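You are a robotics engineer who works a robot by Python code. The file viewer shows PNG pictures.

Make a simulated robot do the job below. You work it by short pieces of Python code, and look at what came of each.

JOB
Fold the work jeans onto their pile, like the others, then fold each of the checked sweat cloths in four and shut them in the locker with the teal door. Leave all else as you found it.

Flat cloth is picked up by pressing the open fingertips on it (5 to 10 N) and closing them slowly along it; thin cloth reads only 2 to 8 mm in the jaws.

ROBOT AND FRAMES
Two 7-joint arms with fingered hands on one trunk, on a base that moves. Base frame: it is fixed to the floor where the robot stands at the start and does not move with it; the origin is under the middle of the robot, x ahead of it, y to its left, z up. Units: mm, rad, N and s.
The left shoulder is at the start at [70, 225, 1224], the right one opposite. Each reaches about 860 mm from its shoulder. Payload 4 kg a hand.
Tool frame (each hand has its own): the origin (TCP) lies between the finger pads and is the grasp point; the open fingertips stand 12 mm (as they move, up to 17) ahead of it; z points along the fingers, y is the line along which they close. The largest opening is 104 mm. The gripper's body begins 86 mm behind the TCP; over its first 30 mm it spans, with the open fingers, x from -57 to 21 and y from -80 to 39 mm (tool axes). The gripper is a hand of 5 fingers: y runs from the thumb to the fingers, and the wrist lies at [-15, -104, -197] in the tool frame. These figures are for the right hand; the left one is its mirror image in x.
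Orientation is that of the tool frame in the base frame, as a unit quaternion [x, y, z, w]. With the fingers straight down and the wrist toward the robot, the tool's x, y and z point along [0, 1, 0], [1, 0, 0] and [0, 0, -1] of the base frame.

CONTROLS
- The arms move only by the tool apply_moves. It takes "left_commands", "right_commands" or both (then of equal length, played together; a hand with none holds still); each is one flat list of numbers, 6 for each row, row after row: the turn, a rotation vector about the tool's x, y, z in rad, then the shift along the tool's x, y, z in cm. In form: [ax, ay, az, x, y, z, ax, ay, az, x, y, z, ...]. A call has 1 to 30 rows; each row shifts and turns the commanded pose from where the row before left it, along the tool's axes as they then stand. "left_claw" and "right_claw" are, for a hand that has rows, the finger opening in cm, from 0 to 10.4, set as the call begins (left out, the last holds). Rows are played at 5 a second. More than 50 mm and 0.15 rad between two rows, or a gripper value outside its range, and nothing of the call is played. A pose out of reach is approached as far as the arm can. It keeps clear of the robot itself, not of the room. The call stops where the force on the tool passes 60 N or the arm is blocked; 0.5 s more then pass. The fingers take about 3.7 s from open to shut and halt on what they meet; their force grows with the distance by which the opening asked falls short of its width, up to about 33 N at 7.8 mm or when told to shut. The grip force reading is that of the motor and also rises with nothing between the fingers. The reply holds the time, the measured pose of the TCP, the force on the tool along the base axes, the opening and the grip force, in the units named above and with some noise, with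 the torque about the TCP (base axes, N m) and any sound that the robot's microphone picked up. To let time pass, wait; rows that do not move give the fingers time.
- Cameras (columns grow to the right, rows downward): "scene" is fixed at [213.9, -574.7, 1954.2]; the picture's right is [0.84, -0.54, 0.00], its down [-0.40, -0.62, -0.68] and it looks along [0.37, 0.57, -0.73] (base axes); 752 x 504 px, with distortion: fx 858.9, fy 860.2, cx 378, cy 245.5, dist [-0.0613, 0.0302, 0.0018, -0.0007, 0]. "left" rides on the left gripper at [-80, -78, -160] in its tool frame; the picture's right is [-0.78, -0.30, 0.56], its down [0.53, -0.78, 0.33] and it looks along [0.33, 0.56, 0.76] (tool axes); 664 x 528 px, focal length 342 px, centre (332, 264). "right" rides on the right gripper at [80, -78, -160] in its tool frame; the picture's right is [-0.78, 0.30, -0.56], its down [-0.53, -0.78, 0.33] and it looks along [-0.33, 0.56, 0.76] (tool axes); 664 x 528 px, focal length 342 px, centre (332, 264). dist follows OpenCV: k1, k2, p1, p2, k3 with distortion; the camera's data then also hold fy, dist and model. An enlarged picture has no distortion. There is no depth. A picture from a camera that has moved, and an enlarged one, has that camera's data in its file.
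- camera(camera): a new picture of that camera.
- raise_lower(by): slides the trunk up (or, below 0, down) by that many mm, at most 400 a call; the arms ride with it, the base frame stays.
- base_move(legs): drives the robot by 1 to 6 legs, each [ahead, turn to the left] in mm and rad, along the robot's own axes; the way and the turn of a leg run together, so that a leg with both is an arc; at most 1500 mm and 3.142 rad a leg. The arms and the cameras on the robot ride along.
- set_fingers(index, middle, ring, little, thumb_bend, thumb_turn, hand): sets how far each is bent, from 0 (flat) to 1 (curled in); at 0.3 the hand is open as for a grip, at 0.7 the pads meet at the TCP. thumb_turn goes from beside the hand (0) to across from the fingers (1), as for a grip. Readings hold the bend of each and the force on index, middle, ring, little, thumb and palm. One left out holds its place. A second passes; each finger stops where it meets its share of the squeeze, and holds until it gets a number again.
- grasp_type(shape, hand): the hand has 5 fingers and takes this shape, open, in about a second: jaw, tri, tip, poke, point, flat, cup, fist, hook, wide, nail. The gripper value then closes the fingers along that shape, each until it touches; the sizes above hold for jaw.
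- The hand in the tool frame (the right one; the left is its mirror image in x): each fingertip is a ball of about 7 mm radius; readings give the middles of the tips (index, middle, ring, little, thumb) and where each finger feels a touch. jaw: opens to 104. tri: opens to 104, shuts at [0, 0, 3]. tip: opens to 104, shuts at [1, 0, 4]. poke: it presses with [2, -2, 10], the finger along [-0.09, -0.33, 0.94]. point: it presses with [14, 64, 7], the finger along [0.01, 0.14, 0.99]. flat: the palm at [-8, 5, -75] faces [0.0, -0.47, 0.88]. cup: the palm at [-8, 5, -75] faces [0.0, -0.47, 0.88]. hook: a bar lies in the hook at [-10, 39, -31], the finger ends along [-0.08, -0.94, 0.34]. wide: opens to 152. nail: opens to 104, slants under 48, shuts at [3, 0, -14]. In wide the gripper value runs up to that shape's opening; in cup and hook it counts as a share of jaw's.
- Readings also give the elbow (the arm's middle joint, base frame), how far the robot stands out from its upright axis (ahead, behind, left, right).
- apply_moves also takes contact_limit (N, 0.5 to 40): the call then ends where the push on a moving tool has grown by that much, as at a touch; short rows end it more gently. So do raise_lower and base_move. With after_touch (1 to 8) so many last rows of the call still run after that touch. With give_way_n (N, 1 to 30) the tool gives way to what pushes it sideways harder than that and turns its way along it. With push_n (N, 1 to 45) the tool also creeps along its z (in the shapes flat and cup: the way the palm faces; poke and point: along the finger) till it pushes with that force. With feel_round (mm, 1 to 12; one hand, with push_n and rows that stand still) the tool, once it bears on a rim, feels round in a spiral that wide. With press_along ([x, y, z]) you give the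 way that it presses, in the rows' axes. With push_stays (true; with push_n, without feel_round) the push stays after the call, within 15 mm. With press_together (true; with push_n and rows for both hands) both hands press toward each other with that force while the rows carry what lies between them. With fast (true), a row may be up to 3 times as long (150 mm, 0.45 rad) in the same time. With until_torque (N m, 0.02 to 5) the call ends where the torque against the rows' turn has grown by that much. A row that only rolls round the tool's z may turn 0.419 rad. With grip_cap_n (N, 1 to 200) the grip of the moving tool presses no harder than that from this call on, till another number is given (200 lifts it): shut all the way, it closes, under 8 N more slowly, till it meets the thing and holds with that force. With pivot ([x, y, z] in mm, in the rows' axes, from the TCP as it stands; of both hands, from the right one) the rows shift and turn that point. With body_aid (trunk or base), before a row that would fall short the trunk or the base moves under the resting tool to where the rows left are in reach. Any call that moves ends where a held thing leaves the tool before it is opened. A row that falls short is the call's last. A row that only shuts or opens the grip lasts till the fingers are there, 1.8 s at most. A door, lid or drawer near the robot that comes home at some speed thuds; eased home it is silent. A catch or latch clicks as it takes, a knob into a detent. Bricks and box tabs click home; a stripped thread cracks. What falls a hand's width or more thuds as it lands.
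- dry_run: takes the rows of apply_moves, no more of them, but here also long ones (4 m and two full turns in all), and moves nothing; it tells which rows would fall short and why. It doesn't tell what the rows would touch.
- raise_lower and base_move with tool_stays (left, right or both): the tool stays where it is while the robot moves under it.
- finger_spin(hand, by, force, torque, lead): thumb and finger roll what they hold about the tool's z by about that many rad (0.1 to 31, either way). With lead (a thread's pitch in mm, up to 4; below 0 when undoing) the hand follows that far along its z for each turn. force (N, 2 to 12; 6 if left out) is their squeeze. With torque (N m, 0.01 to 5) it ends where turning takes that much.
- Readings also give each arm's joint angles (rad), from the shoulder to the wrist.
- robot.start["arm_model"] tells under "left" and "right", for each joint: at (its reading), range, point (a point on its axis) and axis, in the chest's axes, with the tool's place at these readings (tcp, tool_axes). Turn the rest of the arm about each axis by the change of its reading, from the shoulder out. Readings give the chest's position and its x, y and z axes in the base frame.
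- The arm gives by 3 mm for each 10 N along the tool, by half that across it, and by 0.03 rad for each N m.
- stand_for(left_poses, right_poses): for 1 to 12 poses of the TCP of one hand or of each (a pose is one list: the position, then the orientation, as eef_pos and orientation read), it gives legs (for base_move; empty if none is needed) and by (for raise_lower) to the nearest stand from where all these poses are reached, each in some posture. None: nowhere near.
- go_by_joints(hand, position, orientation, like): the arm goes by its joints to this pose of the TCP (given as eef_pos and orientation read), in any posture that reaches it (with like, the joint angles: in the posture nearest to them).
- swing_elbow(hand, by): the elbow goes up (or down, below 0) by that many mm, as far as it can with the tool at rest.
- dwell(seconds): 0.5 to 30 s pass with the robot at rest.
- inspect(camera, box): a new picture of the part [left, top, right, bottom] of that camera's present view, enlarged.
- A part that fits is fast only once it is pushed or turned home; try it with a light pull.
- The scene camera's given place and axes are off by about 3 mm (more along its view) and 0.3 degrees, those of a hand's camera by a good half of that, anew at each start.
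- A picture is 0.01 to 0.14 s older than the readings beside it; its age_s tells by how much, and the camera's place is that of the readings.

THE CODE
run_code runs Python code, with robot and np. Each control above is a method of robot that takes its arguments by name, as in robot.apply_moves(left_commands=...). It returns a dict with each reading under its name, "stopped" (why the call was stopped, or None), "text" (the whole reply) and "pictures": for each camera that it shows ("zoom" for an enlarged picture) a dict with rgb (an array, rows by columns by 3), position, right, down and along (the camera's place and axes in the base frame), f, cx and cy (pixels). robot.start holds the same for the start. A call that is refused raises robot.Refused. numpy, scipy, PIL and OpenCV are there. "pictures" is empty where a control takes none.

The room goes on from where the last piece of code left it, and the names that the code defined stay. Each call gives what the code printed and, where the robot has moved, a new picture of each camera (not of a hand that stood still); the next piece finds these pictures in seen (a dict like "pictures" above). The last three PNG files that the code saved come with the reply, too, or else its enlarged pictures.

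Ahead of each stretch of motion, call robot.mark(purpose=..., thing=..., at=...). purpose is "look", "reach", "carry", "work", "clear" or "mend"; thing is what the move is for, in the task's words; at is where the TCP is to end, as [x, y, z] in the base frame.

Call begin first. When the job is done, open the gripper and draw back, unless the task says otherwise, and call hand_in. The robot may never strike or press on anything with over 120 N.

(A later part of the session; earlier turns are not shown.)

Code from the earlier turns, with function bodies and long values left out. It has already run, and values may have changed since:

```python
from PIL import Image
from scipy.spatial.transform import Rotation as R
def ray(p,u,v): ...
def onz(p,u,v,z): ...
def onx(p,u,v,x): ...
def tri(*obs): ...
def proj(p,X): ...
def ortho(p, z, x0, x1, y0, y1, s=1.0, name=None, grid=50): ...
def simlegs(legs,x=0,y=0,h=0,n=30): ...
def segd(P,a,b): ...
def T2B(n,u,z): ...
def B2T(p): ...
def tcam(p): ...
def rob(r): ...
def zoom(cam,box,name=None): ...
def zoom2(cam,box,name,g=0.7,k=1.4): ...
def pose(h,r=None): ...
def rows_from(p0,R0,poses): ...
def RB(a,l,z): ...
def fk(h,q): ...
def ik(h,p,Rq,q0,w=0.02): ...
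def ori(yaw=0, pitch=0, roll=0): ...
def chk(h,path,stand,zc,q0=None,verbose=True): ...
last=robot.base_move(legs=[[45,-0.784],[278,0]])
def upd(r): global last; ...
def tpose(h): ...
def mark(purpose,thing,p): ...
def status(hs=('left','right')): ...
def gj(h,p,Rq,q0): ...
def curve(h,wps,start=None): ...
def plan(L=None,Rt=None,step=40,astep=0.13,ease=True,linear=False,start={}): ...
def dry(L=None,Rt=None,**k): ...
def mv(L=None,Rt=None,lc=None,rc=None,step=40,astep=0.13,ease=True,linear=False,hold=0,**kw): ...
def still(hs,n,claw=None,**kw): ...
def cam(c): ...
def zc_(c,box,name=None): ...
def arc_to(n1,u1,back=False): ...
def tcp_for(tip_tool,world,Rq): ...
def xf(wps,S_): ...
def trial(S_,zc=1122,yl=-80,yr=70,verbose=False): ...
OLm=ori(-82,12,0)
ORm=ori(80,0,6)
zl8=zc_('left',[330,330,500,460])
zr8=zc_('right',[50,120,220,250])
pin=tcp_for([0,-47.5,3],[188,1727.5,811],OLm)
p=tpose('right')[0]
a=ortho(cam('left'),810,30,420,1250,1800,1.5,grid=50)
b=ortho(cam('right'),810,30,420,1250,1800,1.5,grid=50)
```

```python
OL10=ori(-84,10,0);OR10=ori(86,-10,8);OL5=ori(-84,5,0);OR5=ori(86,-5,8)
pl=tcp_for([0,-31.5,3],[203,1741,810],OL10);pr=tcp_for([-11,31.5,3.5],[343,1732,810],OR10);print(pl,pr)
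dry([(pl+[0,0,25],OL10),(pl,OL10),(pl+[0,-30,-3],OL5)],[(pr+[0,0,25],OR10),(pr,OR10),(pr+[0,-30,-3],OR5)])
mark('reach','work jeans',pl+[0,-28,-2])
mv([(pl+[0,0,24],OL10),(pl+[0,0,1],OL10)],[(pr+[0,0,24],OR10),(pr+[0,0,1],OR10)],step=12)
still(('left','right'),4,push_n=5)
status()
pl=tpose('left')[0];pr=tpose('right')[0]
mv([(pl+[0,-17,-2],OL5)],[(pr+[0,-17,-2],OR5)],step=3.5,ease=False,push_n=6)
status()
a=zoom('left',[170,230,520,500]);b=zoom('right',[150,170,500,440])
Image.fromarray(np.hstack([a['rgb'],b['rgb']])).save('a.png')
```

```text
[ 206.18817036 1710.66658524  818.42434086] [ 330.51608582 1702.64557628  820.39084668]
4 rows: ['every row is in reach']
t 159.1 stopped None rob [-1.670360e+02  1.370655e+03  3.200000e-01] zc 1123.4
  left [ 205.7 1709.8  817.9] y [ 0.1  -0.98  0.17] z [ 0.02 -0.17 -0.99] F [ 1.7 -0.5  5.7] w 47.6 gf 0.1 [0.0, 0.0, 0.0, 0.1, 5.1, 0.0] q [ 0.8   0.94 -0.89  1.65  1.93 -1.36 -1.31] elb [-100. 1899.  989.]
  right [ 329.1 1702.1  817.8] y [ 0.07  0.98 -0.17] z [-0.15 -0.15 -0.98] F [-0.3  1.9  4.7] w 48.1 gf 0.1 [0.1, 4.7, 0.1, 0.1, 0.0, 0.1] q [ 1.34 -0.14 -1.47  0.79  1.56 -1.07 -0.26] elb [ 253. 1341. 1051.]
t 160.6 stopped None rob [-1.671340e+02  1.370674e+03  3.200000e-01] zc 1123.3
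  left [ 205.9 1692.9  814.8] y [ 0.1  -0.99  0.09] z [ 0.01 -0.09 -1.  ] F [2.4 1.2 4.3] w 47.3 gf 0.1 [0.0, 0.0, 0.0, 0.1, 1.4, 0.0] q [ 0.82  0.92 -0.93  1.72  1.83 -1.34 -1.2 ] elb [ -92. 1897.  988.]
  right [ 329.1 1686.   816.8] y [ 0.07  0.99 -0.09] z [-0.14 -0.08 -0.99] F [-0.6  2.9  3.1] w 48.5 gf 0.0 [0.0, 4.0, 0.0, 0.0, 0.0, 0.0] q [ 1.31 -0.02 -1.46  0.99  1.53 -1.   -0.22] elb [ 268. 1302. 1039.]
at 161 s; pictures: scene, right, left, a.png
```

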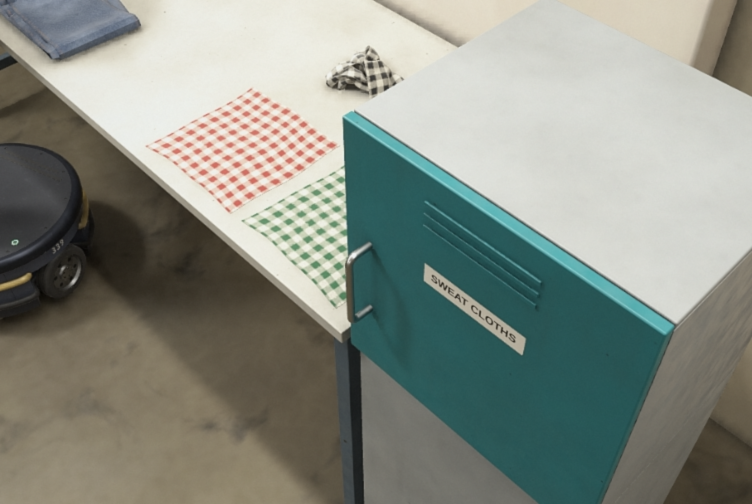

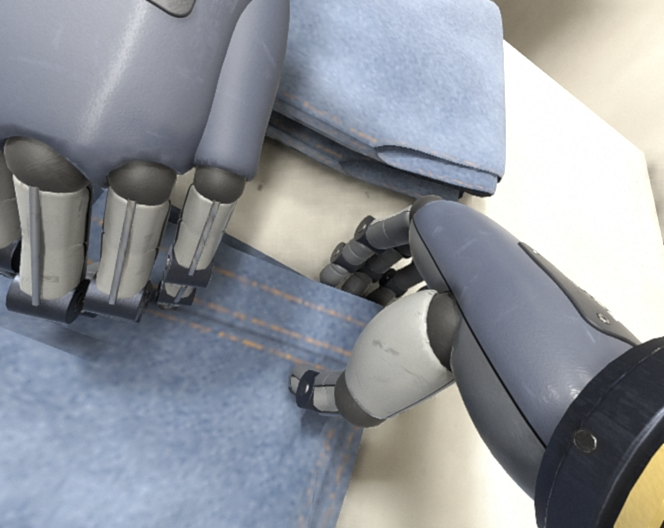

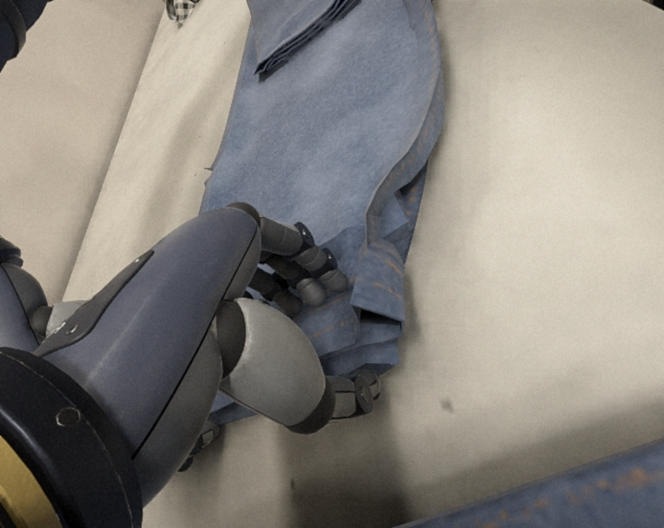

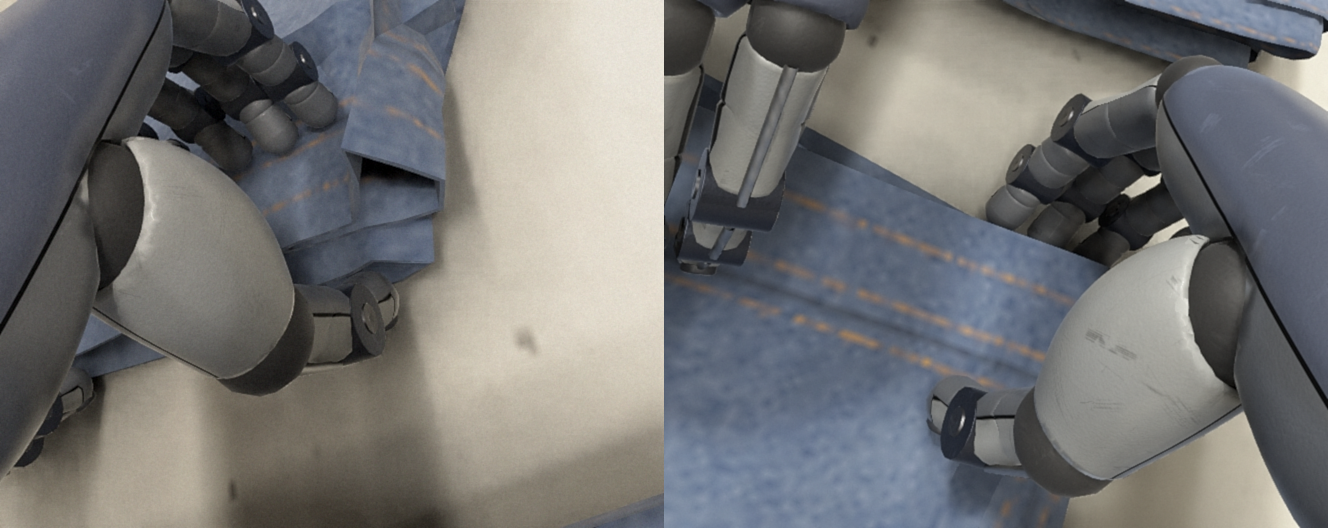

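```python
pl=tpose('left')[0];pr=tpose('right')[0]
mv([(pl+[0,-11,0],OL5)],[(pr+[0,-9,0],OR5)],step=1.3,ease=False,hold=2,push_n=7,lc=0,rc=0)
status()
mark('work','work jeans',(204,1660,885))
mv([((205,1665,885),ori(-84,3,0))],[((329,1660,885),ori(86,-3,8))],step=18)
status()
a=zoom('left',[170,230,520,500]);b=zoom('right',[150,170,500,440])
Image.fromarray(np.hstack([a['rgb'],b['rgb']])).save('a.png')
```

```text
t 163.3 stopped None rob [-1.671340e+02  1.370674e+03  3.200000e-01] zc 1123.3
  left [ 207.  1679.7  817.3] y [ 0.1  -0.99  0.09] z [ 0.02 -0.09 -1.  ] F [ 4.2 -1.6  6.7] w 1.6 gf 33.3 [0.0, 0.1, 0.0, 0.0, 0.1, 0.0] q [ 0.83  0.91 -0.93  1.75  1.82 -1.33 -1.17] elb [ -88. 1895.  986.]
  right [ 327.7 1675.2  814.2] y [ 0.07  0.99 -0.09] z [-0.14 -0.08 -0.99] F [-2.4  0.4  5. ] w 11.6 gf 33.2 [0.1, 0.1, 0.0, 0.0, 0.0, 0.0] q [ 1.3   0.02 -1.46  1.04  1.52 -1.   -0.2 ] elb [ 272. 1291. 1036.]
t 165.2 stopped None rob [-1.671340e+02  1.370674e+03  3.200000e-01] zc 1123.3
  left [ 206.6 1665.9  880. ] y [ 0.11 -0.99  0.04] z [-0.01 -0.05 -1.  ] F [ 5.  -2.5 -1.2] w 0.0 gf 33.1 [0.0, 0.0, 0.0, 0.0, 0.0, 0.0] q [ 0.95  0.89 -0.91  1.84  1.82 -1.43 -0.97] elb [ -68. 1898. 1006.]
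  right [ 328.6 1659.9  879.1] y [ 0.07  1.   -0.06] z [-0.15 -0.05 -0.99] F [-5.5  0.7 -1.5] w 0.0 gf 33.2 [0.1, 0.0, 0.0, 0.1, 0.0, 0.0] q [ 1.37  0.11 -1.39  1.2   1.53 -1.07 -0.11] elb [ 287. 1263. 1061.]
at 165 s; pictures: scene, right, left, a.png
```

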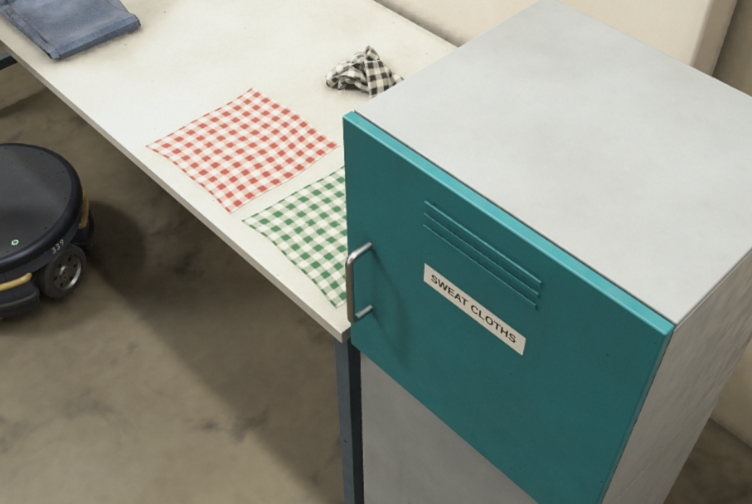

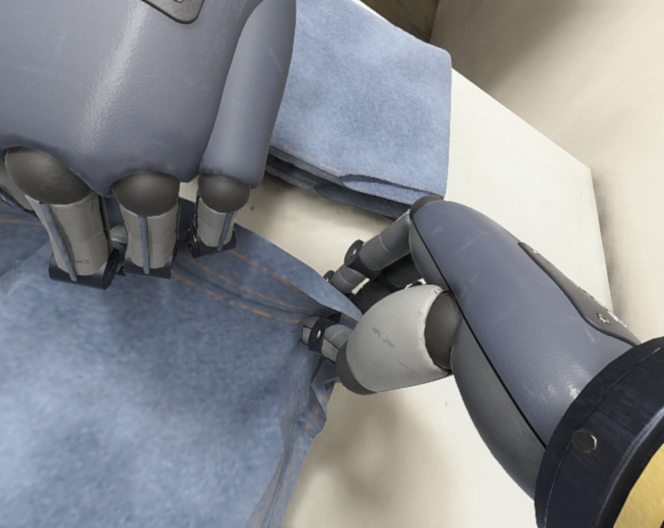

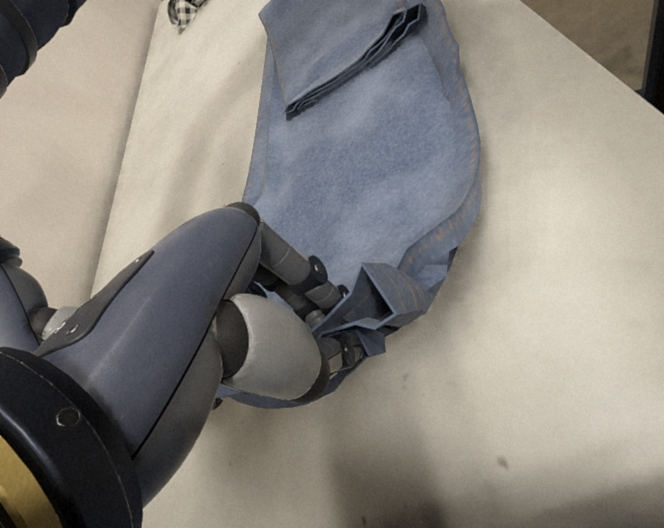

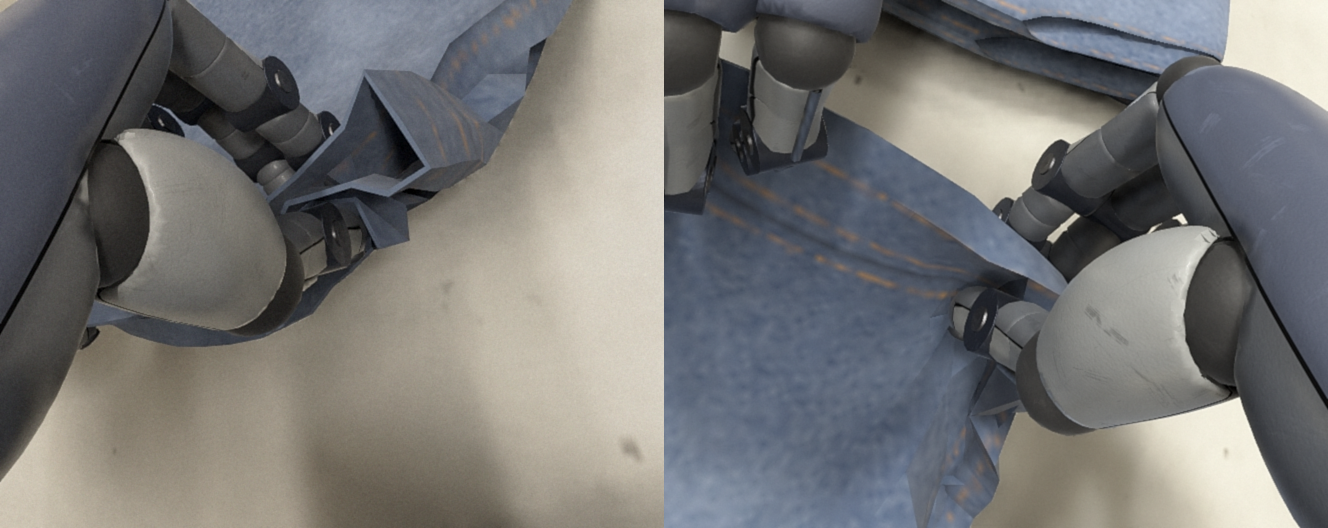

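```python
mark('work','work jeans',(165,1058,864))
mv([((200,1600,960),ori(-84,0,0)),((192,1490,1015),ori(-84,-3,0)),((185,1385,1025),ori(-84,-5,0))],[((319,1596,960),ori(86,0,8)),((311,1487,1015),ori(86,3,8)),((304,1383,1025),ori(86,5,8))],step=35)
upd(robot.base_move(legs=[[0,-0.58]],tool_stays='both'))
status()
Lw=[((177,1260,1010),ori(-84,-8,0)),((168,1130,930),ori(-85,-13,0)),((165,1072,880),ori(-86,-15,0))]
Rw=[((296,1259,1010),ori(86,8,8)),((287,1131,930),ori(86,13,8)),((284,1074,880),ori(86,15,8))]
dry(Lw,Rw,step=30)
```

```text
t 173.7 stopped None rob [-1.624490e+02  1.371189e+03 -2.470000e-01] zc 1123.8
  left [ 184.5 1392.3 1024.4] y [ 0.12 -0.99 -0.09] z [-0.02  0.09 -1.  ] F [ 1.  -2.8 -0.2] w 0.0 gf 33.0 [0.1, 0.1, 0.1, 0.1, 0.0, 0.0] q [ 1.37  0.87 -0.89  2.4   1.71 -1.49  0.32] elb [ 233. 1754. 1091.]
  right [ 304.6 1391.2 1025.1] y [0.05 0.99 0.09] z [-0.13  0.1  -0.99] F [-0.4  1.4 -1.4] w 0.0 gf 32.4 [0.0, 0.1, 0.1, 0.0, 0.1, 0.0] q [ 1.51  0.13 -1.22  1.41  1.91 -1.3  -0.46] elb [ 165. 1031. 1110.]
14 rows: ['every row is in reach']
at 174 s; pictures: scene, right, left
```

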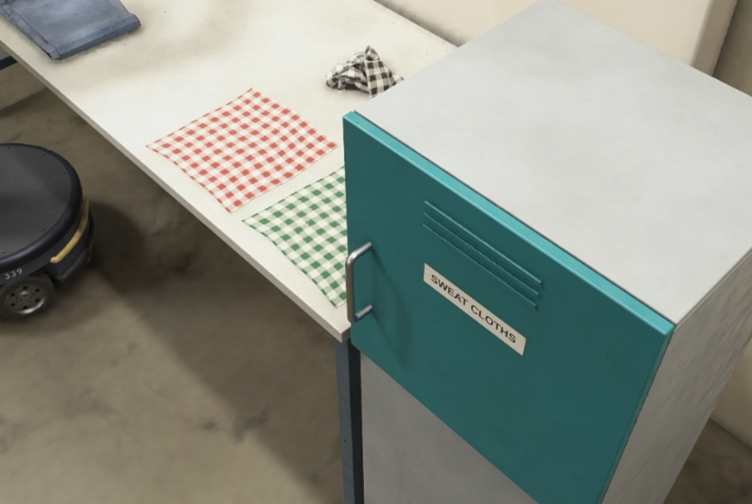

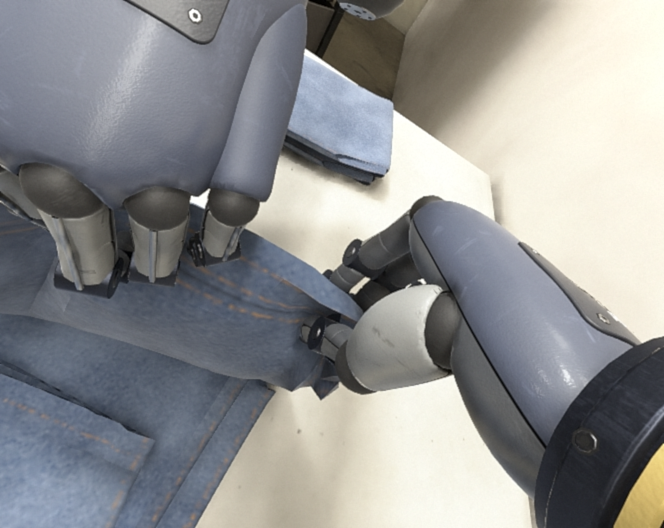

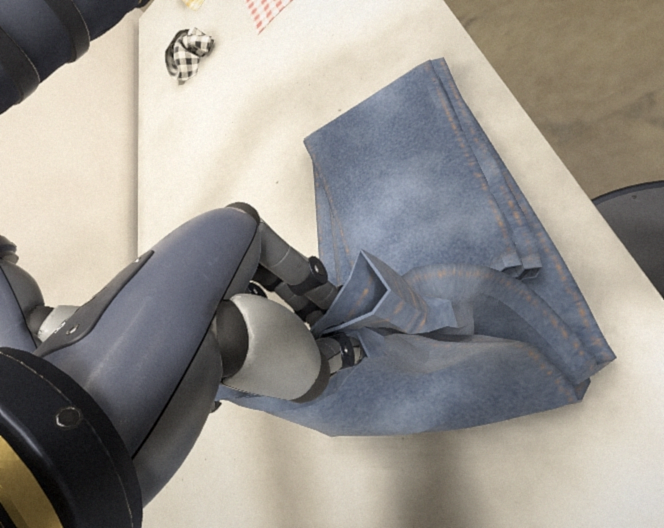

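```python
ortho(cam('left'),815,-30,420,900,1550,1.3,'a.png',grid=50)
mv(Lw,Rw,step=30)
status()
zoom('scene',[0,0,220,120],'b.png');
```

```text
t 177.1 stopped None rob [-1.624490e+02  1.371189e+03 -2.450000e-01] zc 1123.8
  left [ 165.8 1072.5  880.3] y [ 0.07 -0.96 -0.26] z [-0.02  0.26 -0.97] F [ 1.4 -1.8  1.2] w 0.0 gf 33.2 [0.1, 0.0, 0.1, 0.0, 0.1, 0.0] q [ 1.46 -0.16 -1.54  1.48  1.31 -1.26  0.4 ] elb [ 252. 1424. 1087.]
  right [ 284.  1074.2  879.5] y [0.07 0.96 0.26] z [-0.12  0.26 -0.96] F [-1.2  3.1 -1. ] w 0.0 gf 32.5 [0.0, 0.0, 0.0, 0.0, 0.1, 0.0] q [ 1.08  0.79 -1.04  1.39  2.11 -1.49 -1.22] elb [  11.  865. 1018.]
at 177 s; pictures: scene, right, left, a.png, b.png
```

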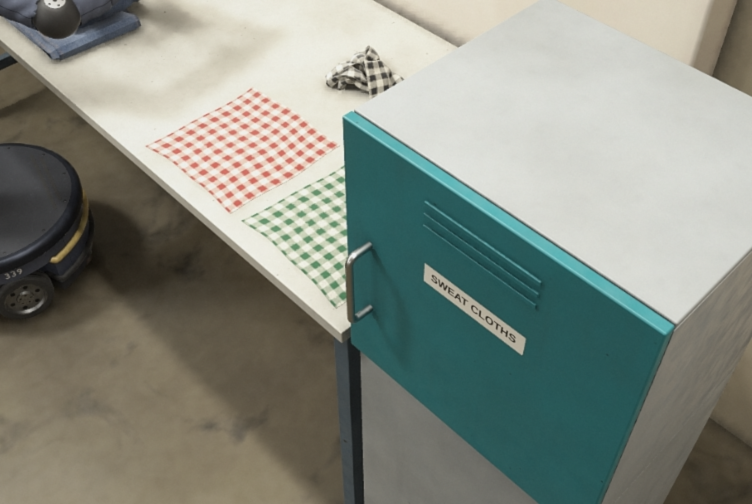

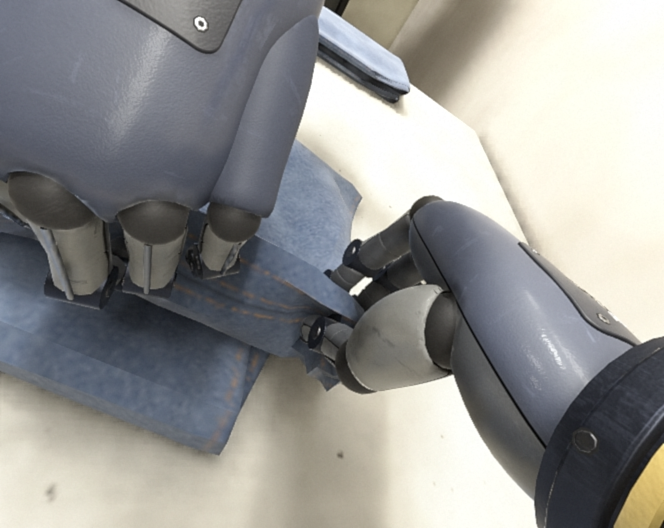

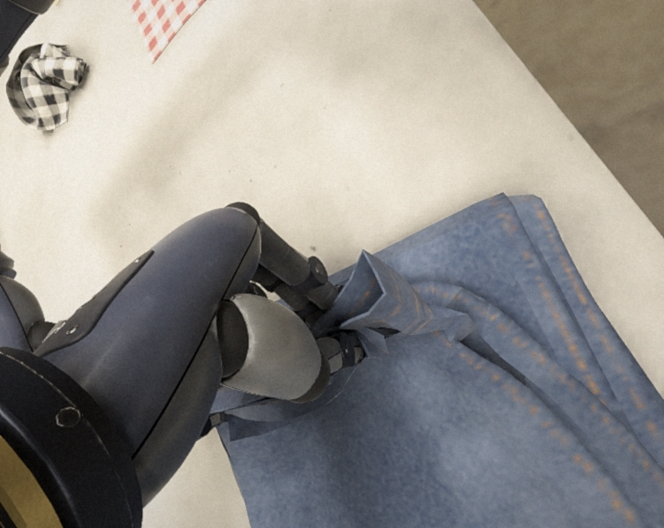

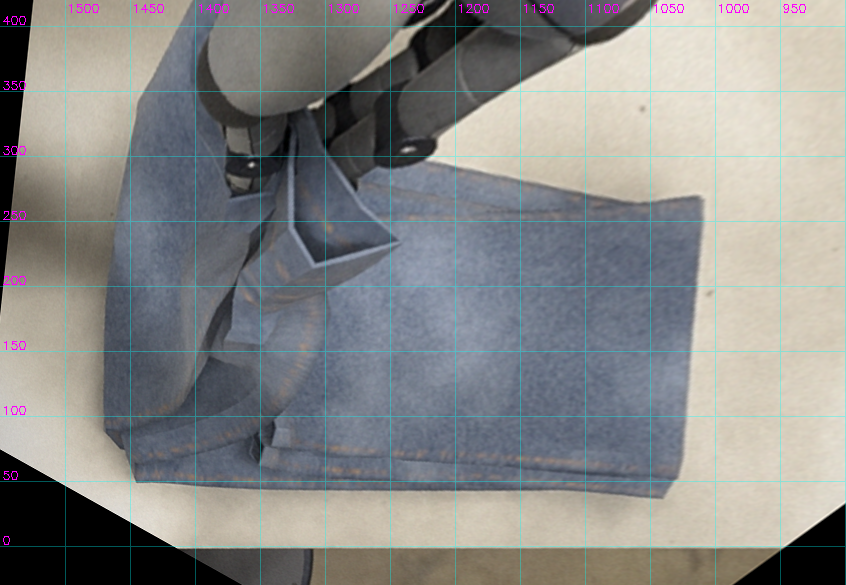

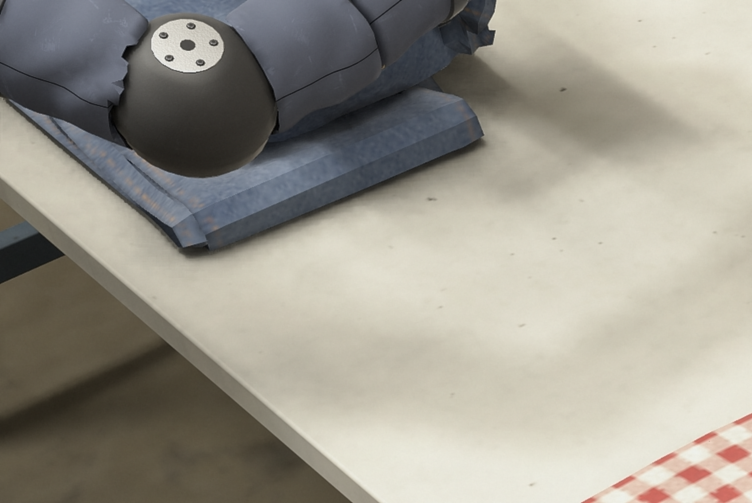

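```python
Lc=cam('left');Rc=cam('right')
a=ortho(Lc,822,-30,420,950,1500,1.3,grid=50);b=ortho(Rc,822,-30,420,950,1500,1.3,grid=50)
Image.fromarray(np.hstack([a,b])).save('a.png')
print(onz(Rc,362,197,822).round(),onz(Rc,298,141,828).round(),onz(Rc,220,455,815).round(),onz(Lc,503,193,822).round(),onz(Lc,540,197,812).round())
```

```text
[ 333. 1332.  822.] [ 233. 1360.  828.] [ 264. 1017.  815.] [  53. 1035.  822.] [  36. 1046.  812.]
at 177 s; pictures: a.png
```

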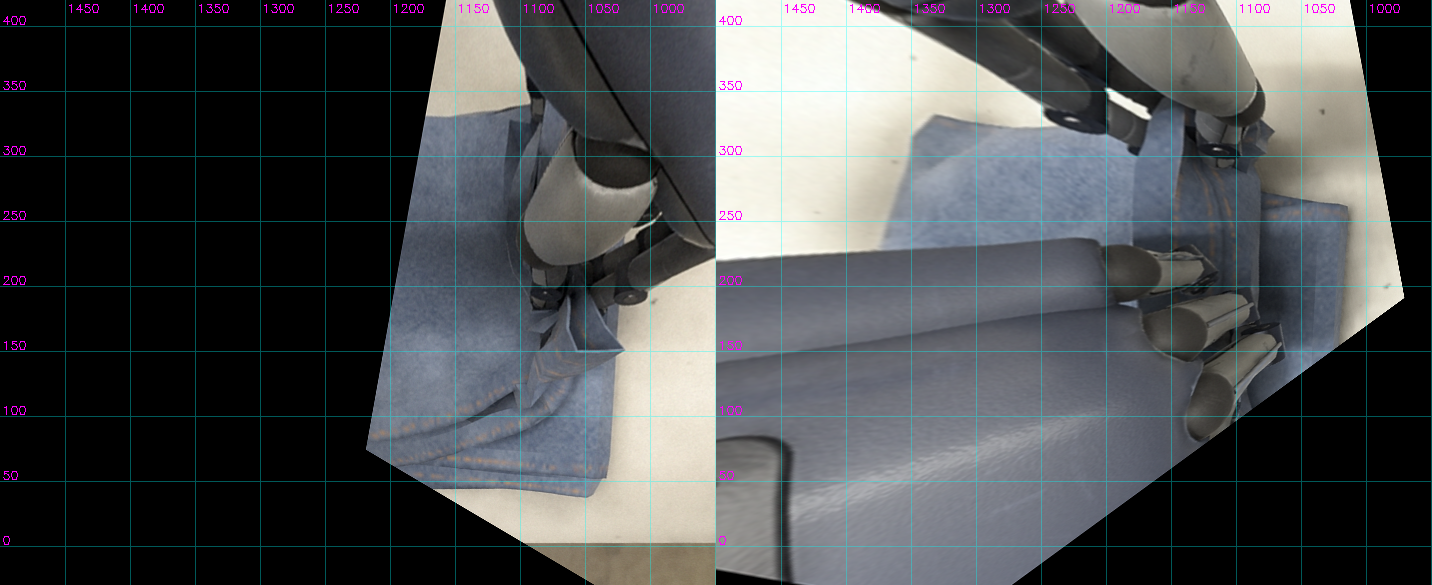

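```python
mv([((165,1063,860),ori(-86,-15,0))],[((284,1057,858),ori(86,15,8))],step=10)
mark('clear','work jeans',(165,1050,940))
mv([((165,1048,860),ori(-86,-8,0))],[((284,1042,858),ori(86,8,8))],lc=36,rc=36,step=3,astep=0.03,ease=False)
mv([((163,1034,880),ori(-86,0,0)),((140,1200,990),ori(-75,0,0))],[((286,1028,880),ori(86,4,8)),((290,980,960),ori(80,8,8))],step=30)
status()
Lc=cam('left');Rc=cam('right')
a=ortho(Lc,830,-30,420,950,1450,1.3,grid=50);b=ortho(Rc,830,-30,420,950,1450,1.3,grid=50)
Image.fromarray(np.hstack([a,b])).save('a.png')
zoom('scene',[0,0,220,120],'b.png');
```

```text
STOP stopped in row 4 (left hand): the held thing left the tool; the commanded pose is now the measured one
t 181.3 stopped stopped in row 4 (left hand): the held thing left the tool; the commanded pose is now the measured one rob [-1.624490e+02  1.371189e+03 -2.450000e-01] zc 1125.3
  left [ 154.9 1054.5  924. ] y [ 0.14 -0.99  0.  ] z [-0. -0. -1.] F [ 1.9 -1.7  1.6] w 34.5 gf 0.0 [0.0, 0.0, 0.1, 0.0, 0.1, 0.0] q [ 1.51 -0.07 -1.53  1.69  1.14 -1.08  0.65] elb [ 266. 1451. 1105.]
  right [ 287.2 1006.1  918.8] y [0.11 0.99 0.1 ] z [-0.12  0.11 -0.99] F [-0.2  1.8 -1.6] w 35.9 gf 0.0 [0.1, 0.0, 0.0, 0.1, 0.1, 0.0] q [ 1.22  0.85 -1.07  1.32  2.04 -1.62 -1.18] elb [   9.  852. 1056.]
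at 181 s; pictures: scene, right, left, a.png, b.png
```

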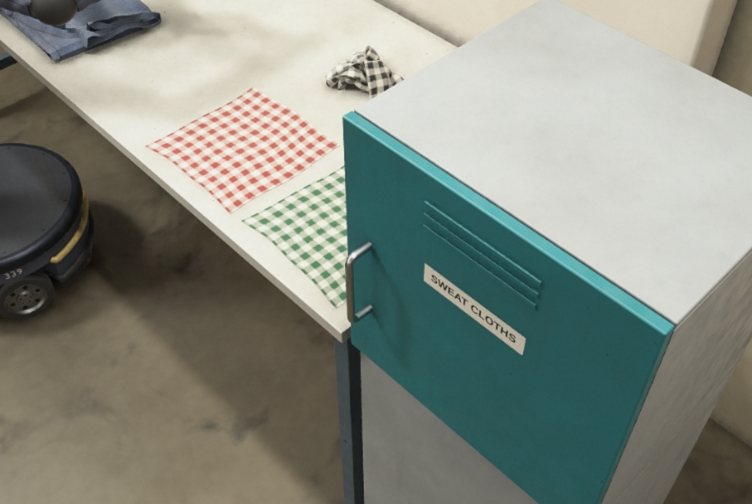

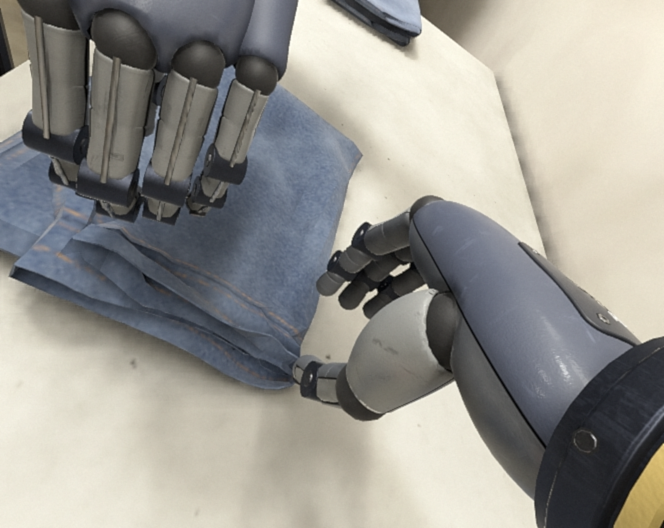

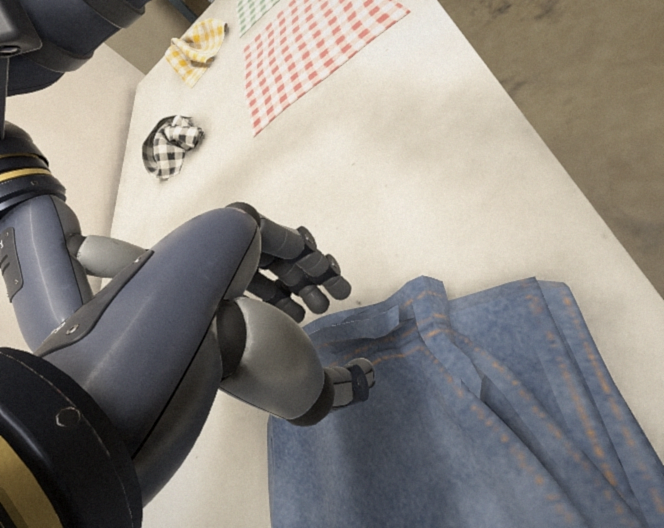

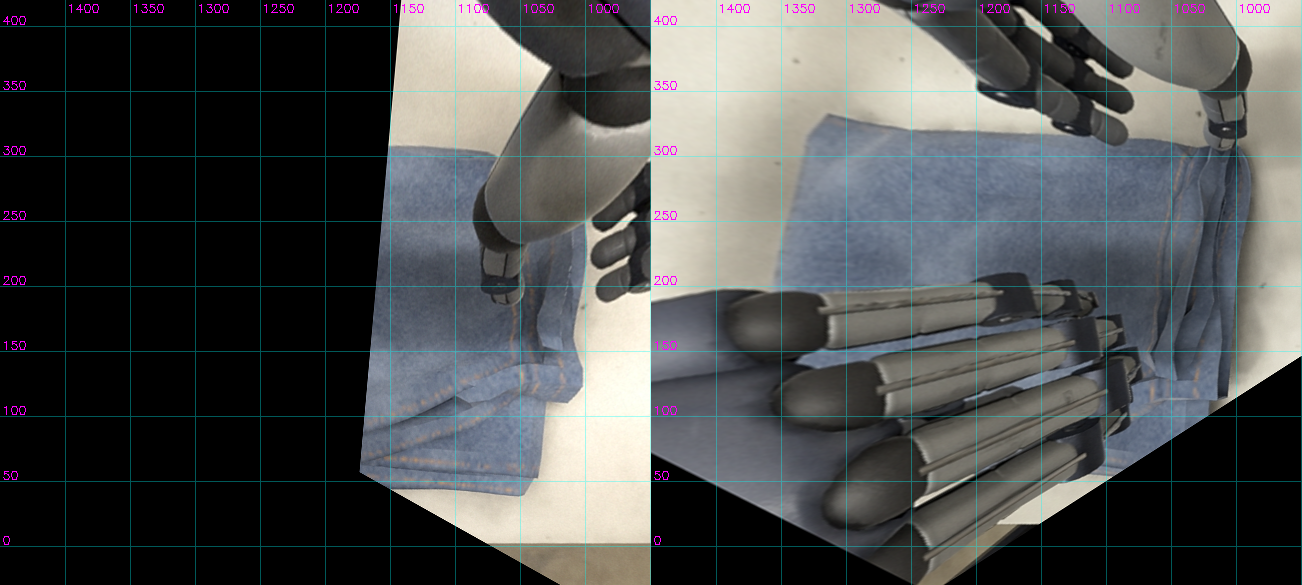

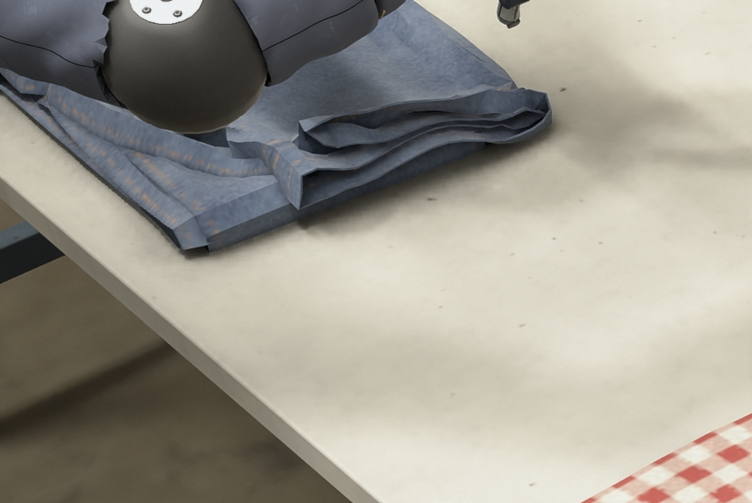

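```python
mark('reach','work jeans',(115,1285,900))
mv([((150,1150,960),ori(-60,0,0)),((200,1250,970),ori(-25,0,0))],[((300,1000,945),ori(70,4,6)),((340,1010,960),ori(55,0,6))],step=40,lc=70,rc=70)
upd(robot.base_move(legs=[[-290,0]]))
status()
c0=np.array([180,1185.]);gl=np.array([120,1285.])-c0;gr=np.array([228,1095.])-c0
def slide(zl,zr,ts):
    Lw=[];Rw=[]
    for t,c in ts:
        a=-84*t;M=R.from_euler('z',a,degrees=True).as_matrix()[:2,:2]
        Lw.append(((*(np.array(c)+M@gl),zl),ori(38+a,0,-6)));Rw.append(((*(np.array(c)+M@gr),zr),ori(48+a,0,6)))
    return Lw,Rw
TS=[(0,c0),(0.25,(183,1260)),(0.5,(183,1340)),(0.75,(175,1420)),(1,(150,1490)),(1,(104,1500))]
Lw,Rw=slide(826,826,TS)
dry([((100,1290,900),ori(30,0,-6))]+Lw,[((215,1095,900),ori(48,0,6))]+Rw)
chk('left',Lw,rob(last),1125);chk('right',Rw,rob(last),1125);
```

```text
t 186.1 stopped None rob [-4.423040e+02  1.438729e+03 -2.380000e-01] zc 1125.2
  left [ -78.8 1319.7  970.4] y [ 0.91 -0.42 -0.  ] z [-0. -0. -1.] F [ 0.3 -1.9  0.3] w 69.7 gf 0.1 [0.0, 0.0, 0.0, 0.0, 0.0, 0.1] q [ 1.65  0.28 -1.48  2.27  1.07 -1.74  1.73] elb [   9. 1634. 1153.]
  right [  62.6 1080.   960.7] y [0.57 0.82 0.  ] z [-0.08  0.06 -0.99] F [-0.8  1.4 -1.7] w 69.2 gf 0.0 [0.0, 0.0, 0.0, 0.0, 0.1, 0.0] q [ 1.33  0.86 -1.1   1.41  1.85 -1.39 -0.66] elb [-263.  918. 1080.]
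24 rows: ['right hand would fall short: row 9, 10 (row 9: joint 4 at its end (1 is at the shoulder); short by 5.0 mm and 0.0 rad; the last pose is in reach with the trunk moved by 100.0 mm; with body_aid the robot looks for a place from which the rows are in reach)']
[ 120. 1285.  826.] 0.0 0.0 [ 1.39  0.03 -1.65  1.33  0.84 -1.77  2.23] elb [  -8. 1555. 1063.]
[ 163. 1375.  826.] 0.0 0.0 [ 1.43  0.41 -1.71  1.63  0.78 -1.46  1.91] elb [   4. 1679. 1080.]
[ 205. 1454.  826.] 0.0 0.0 [ 1.46  0.71 -1.74  1.66  0.83 -1.05  1.42] elb [ -20. 1773. 1093.]
[ 237. 1519.  826.] 0.0 0.0 [ 1.45  0.87 -1.71  1.52  1.2  -0.73  0.66] elb [ -45. 1819. 1094.]
[ 243. 1560.  826.] 0.0 0.0 [ 1.32  0.91 -1.5   1.33  1.69 -0.79 -0.22] elb [ -57. 1832. 1072.]
[ 197. 1570.  826.] 0.0 0.0 [ 1.31  1.04 -1.52  1.56  1.6  -0.75 -0.09] elb [ -84. 1866. 1078.]
[ 228. 1095.  826.] 6.5 0.04 [ 1.38  0.15 -1.12  0.13  1.78 -1.23 -1.22] elb [-119. 1097. 1071.]
[ 196. 1159.  826.] 0.1 0.0 [ 1.2   0.48 -1.19  1.08  1.42 -0.97 -0.21] elb [-183. 1006. 1023.]
[ 158. 1241.  826.] 0.0 0.0 [ 1.09  0.46 -1.17  1.49  0.83 -1.11  0.67] elb [-192. 1014.  991.]
[ 117. 1336.  826.] 0.0 0.0 [ 1.03  0.24 -1.22  1.65  0.46 -1.5   1.27] elb [-168. 1079.  963.]
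[  66. 1433.  826.] 0.0 0.0 [ 0.97 -0.09 -1.29  1.58  0.26 -1.9   1.7 ] elb [-151. 1186.  944.]
[  20. 1443.  826.] 0.0 0.0 [ 1.02 -0.07 -1.41  1.72  0.36 -1.98  1.87] elb [-145. 1178.  955.]
at 186 s; pictures: scene, right, left
```

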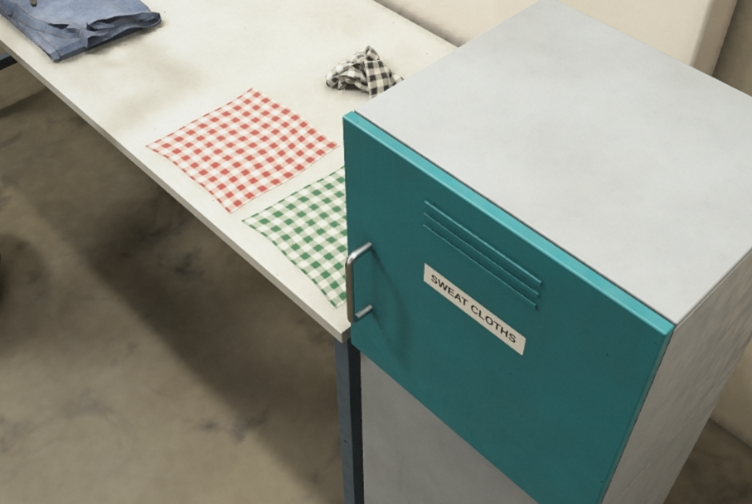

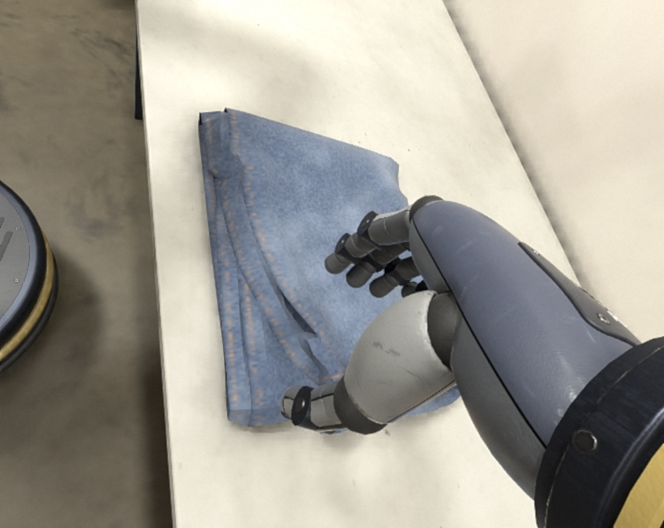

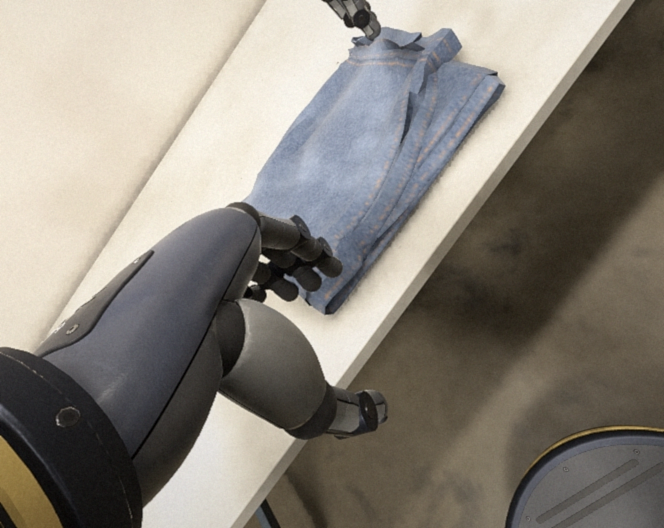

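```python
Lc=cam('left');Rc=cam('right')
a=ortho(Lc,826,-30,400,950,1450,1.3,grid=50);b=ortho(Rc,826,-30,400,950,1450,1.3,grid=50)
Image.fromarray(np.hstack([a,b])).save('a.png')
gl=np.array([135,1295.])-c0;gr=np.array([205,1100.])-c0
def slide(zl,zr,ts):
    Lw=[];Rw=[]
    for t,c in ts:
        a=-84*t;M=R.from_euler('z',a,degrees=True).as_matrix()[:2,:2]
        Lw.append(((*(np.array(c)+M@gl),zl),ori(30+a,0,-6)));Rw.append(((*(np.array(c)+M@gr),zr),ori(45+a,0,6)))
    return Lw,Rw
Lw,Rw=slide(826,826,TS)
dry([((100,1295,900),ori(25,0,-6))]+Lw,[((190,1100,900),ori(45,0,6))]+Rw);
```

```text
23 rows: ['every row is in reach']
at 186 s; pictures: scene, a.png
```

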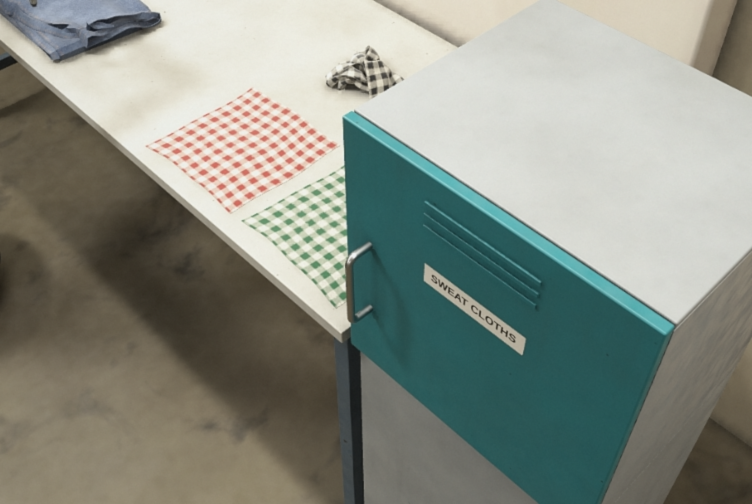

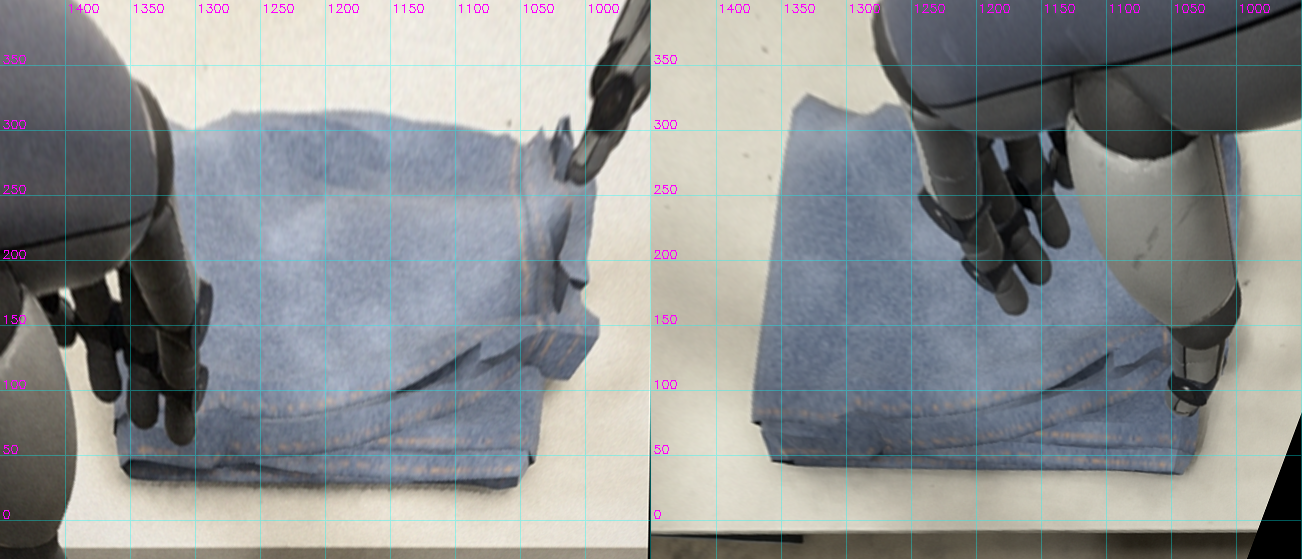

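```python
gl=np.array([135,1285.])-c0
Lw,Rw=slide(832,832,TS)
mark('reach','work jeans',Lw[0][0])
mv([((100,1287,900),ori(25,0,-6)),(np.array(Lw[0][0])+[0,0,20],Lw[0][1]),Lw[0]],[((190,1100,900),ori(45,0,6)),(np.array(Rw[0][0])+[0,0,20],Rw[0][1]),Rw[0]],step=30)
still(('left','right'),7,push_n=5)
status()
zl_=tpose('left')[0][2];zr_=tpose('right')[0][2]
Lw,Rw=slide(zl_,zr_,TS)
mark('carry','work jeans',Lw[-1][0])
mv(Lw[1:3],Rw[1:3],step=18,astep=0.08,push_n=5)
status()
```

```text
t 190.8 stopped None rob [-4.42206e+02  1.43871e+03 -2.38000e-01] zc 1125.9
  left [ 136.1 1285.5  834.4] y [0.87 0.5  0.  ] z [ 0.06 -0.09 -0.99] F [ 3.6 -2.7  5. ] w 70.5 gf 0.0 [0.1, 0.0, 0.1, 0.0, 0.0, 0.1] q [ 1.4   0.09 -1.65  1.37  0.81 -1.68  2.1 ] elb [  -2. 1571. 1070.]
  right [ 205.8 1101.4  827.9] y [0.71 0.71 0.  ] z [-0.07  0.07 -0.99] F [1.5 3.2 4.1] w 37.2 gf 0.7 [0.0, 0.0, 0.0, 0.1, 0.0, 0.1] q [ 1.28  0.34 -1.11  0.57  1.7  -1.19 -0.94] elb [-151. 1039. 1044.]
t 193.7 stopped None rob [-4.42206e+02  1.43871e+03 -2.38000e-01] zc 1125.8
  left [ 215.5 1440.4  829.1] y [ 0.98 -0.21  0.  ] z [-0.02 -0.1  -0.99] F [-1.4 -4.1  8.7] w 70.7 gf 0.1 [0.0, 0.1, 0.0, 0.0, 0.0, 0.0] q [ 1.41  0.7  -1.66  1.6   0.88 -0.98  1.21] elb [ -19. 1768. 1082.]
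  right [ 143.6 1257.   829.2] y [1.   0.05 0.  ] z [-0.    0.1  -0.99] F [ 0.2 -1.8  2.7] w 33.8 gf 0.8 [0.0, 0.0, 0.0, 0.0, 0.1, 0.0] q [ 1.16  0.48 -1.3   1.58  0.8  -1.11  0.87] elb [-186. 1006. 1009.]
at 194 s; pictures: scene, right, left
```

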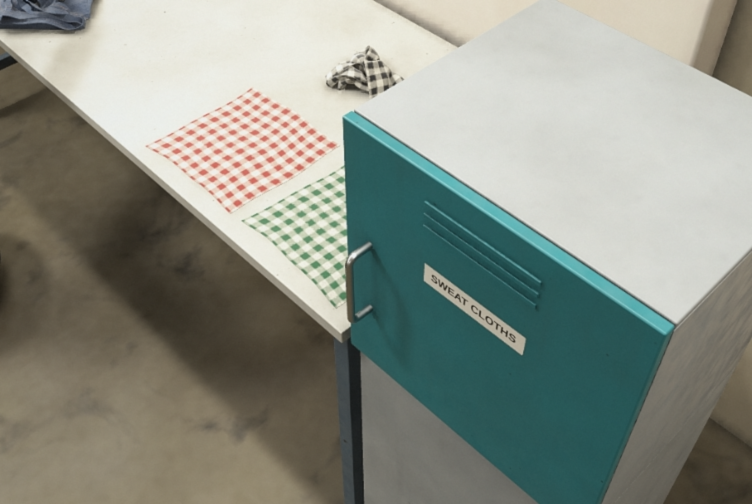

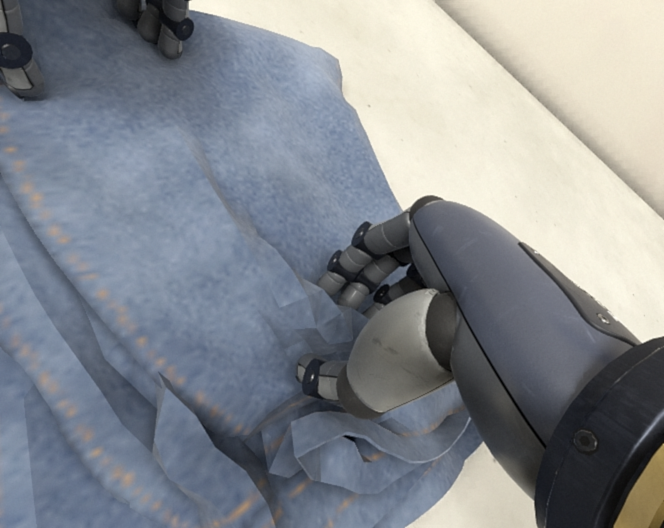

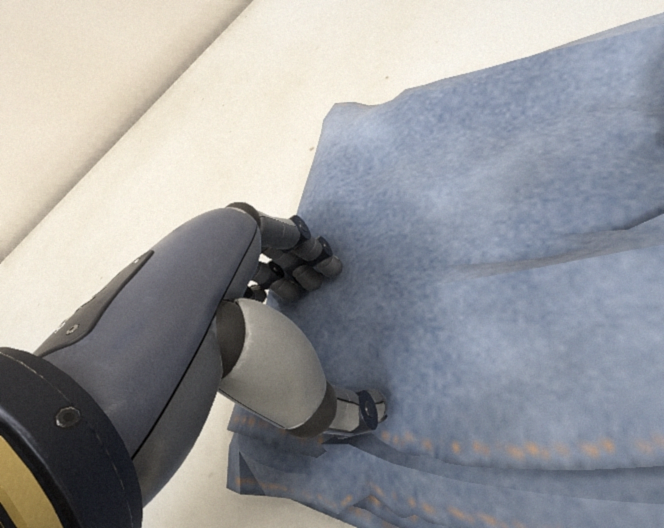

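```python
print(last['text'])
zoom('scene',[0,0,140,80],'a.png');
```

```text
time_s: 193.7
left_eef_pos: [577.7, 1645.1, 829.1]
left_orientation: [0.712, 0.7, -0.036, 0.037]
left_wrist_force: [-0.6, -4.3, 8.7]
left_wrist_torque: [0.32, -0.18, 0.23]
left_grip_width: 70.7
left_finger_force: 0.1
left_shape: jaw
left_bend: [0.43, 0.43, 0.43, 0.43, 0.43, 0.99]
left_finger forces: [0.0, 0.1, 0.0, 0.0, 0.0, 0.0]
left_fingertips: [[-6.1, 42.4, 3.8], [10.5, 43.1, 3.6], [26.9, 42.9, 1.0], [42.6, 45.0, -12.4], [0.2, -42.1, 2.9]]
left_joint angles: [1.414, 0.695, -1.66, 1.597, 0.881, -0.979, 1.206]
left_elbow: [285.0, 1922.0, 1082.0]
right_eef_pos: [542.1, 1451.3, 829.2]
right_orientation: [0.615, 0.787, 0.034, -0.04]
right_wrist_force: [0.5, -1.7, 2.7]
right_wrist_torque: [0.01, -0.01, -0.01]
right_grip_width: 33.8
right_finger_force: 0.8
right_shape: jaw
right_bend: [0.57, 0.58, 0.62, 0.61, 0.58, 1.0]
right_finger forces: [0.0, 0.0, 0.0, 0.0, 0.1, 0.0]
right_fingertips: [[6.2, 24.8, 4.1], [-11.1, 24.0, 2.9], [-28.5, 18.2, 0.1], [-42.1, 19.5, -12.7], [-0.7, -25.2, 3.0]]
right_joint angles: [1.155, 0.475, -1.3, 1.58, 0.801, -1.114, 0.867]
right_elbow: [266.0, 1142.0, 1009.0]
left joints allow a turn about the tool's z of: [2.094, -2.094]
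right joints allow a turn about the tool's z of: [2.269, -1.92]
trunk travel left (down, up): [-620.0, 320.0]
robot x, y, heading: [-67.6, 1517.9, -0.046]
stands out: [710.0, 270.0, 490.0, 430.0]
chest position: [-67.6, 1515.7, 1125.8]
chest axes: [[0.999, -0.0454, 0.0011], [0.0454, 0.999, 0.0009], [-0.0012, -0.0009, 1.0]]
at 194 s; pictures: a.png
```

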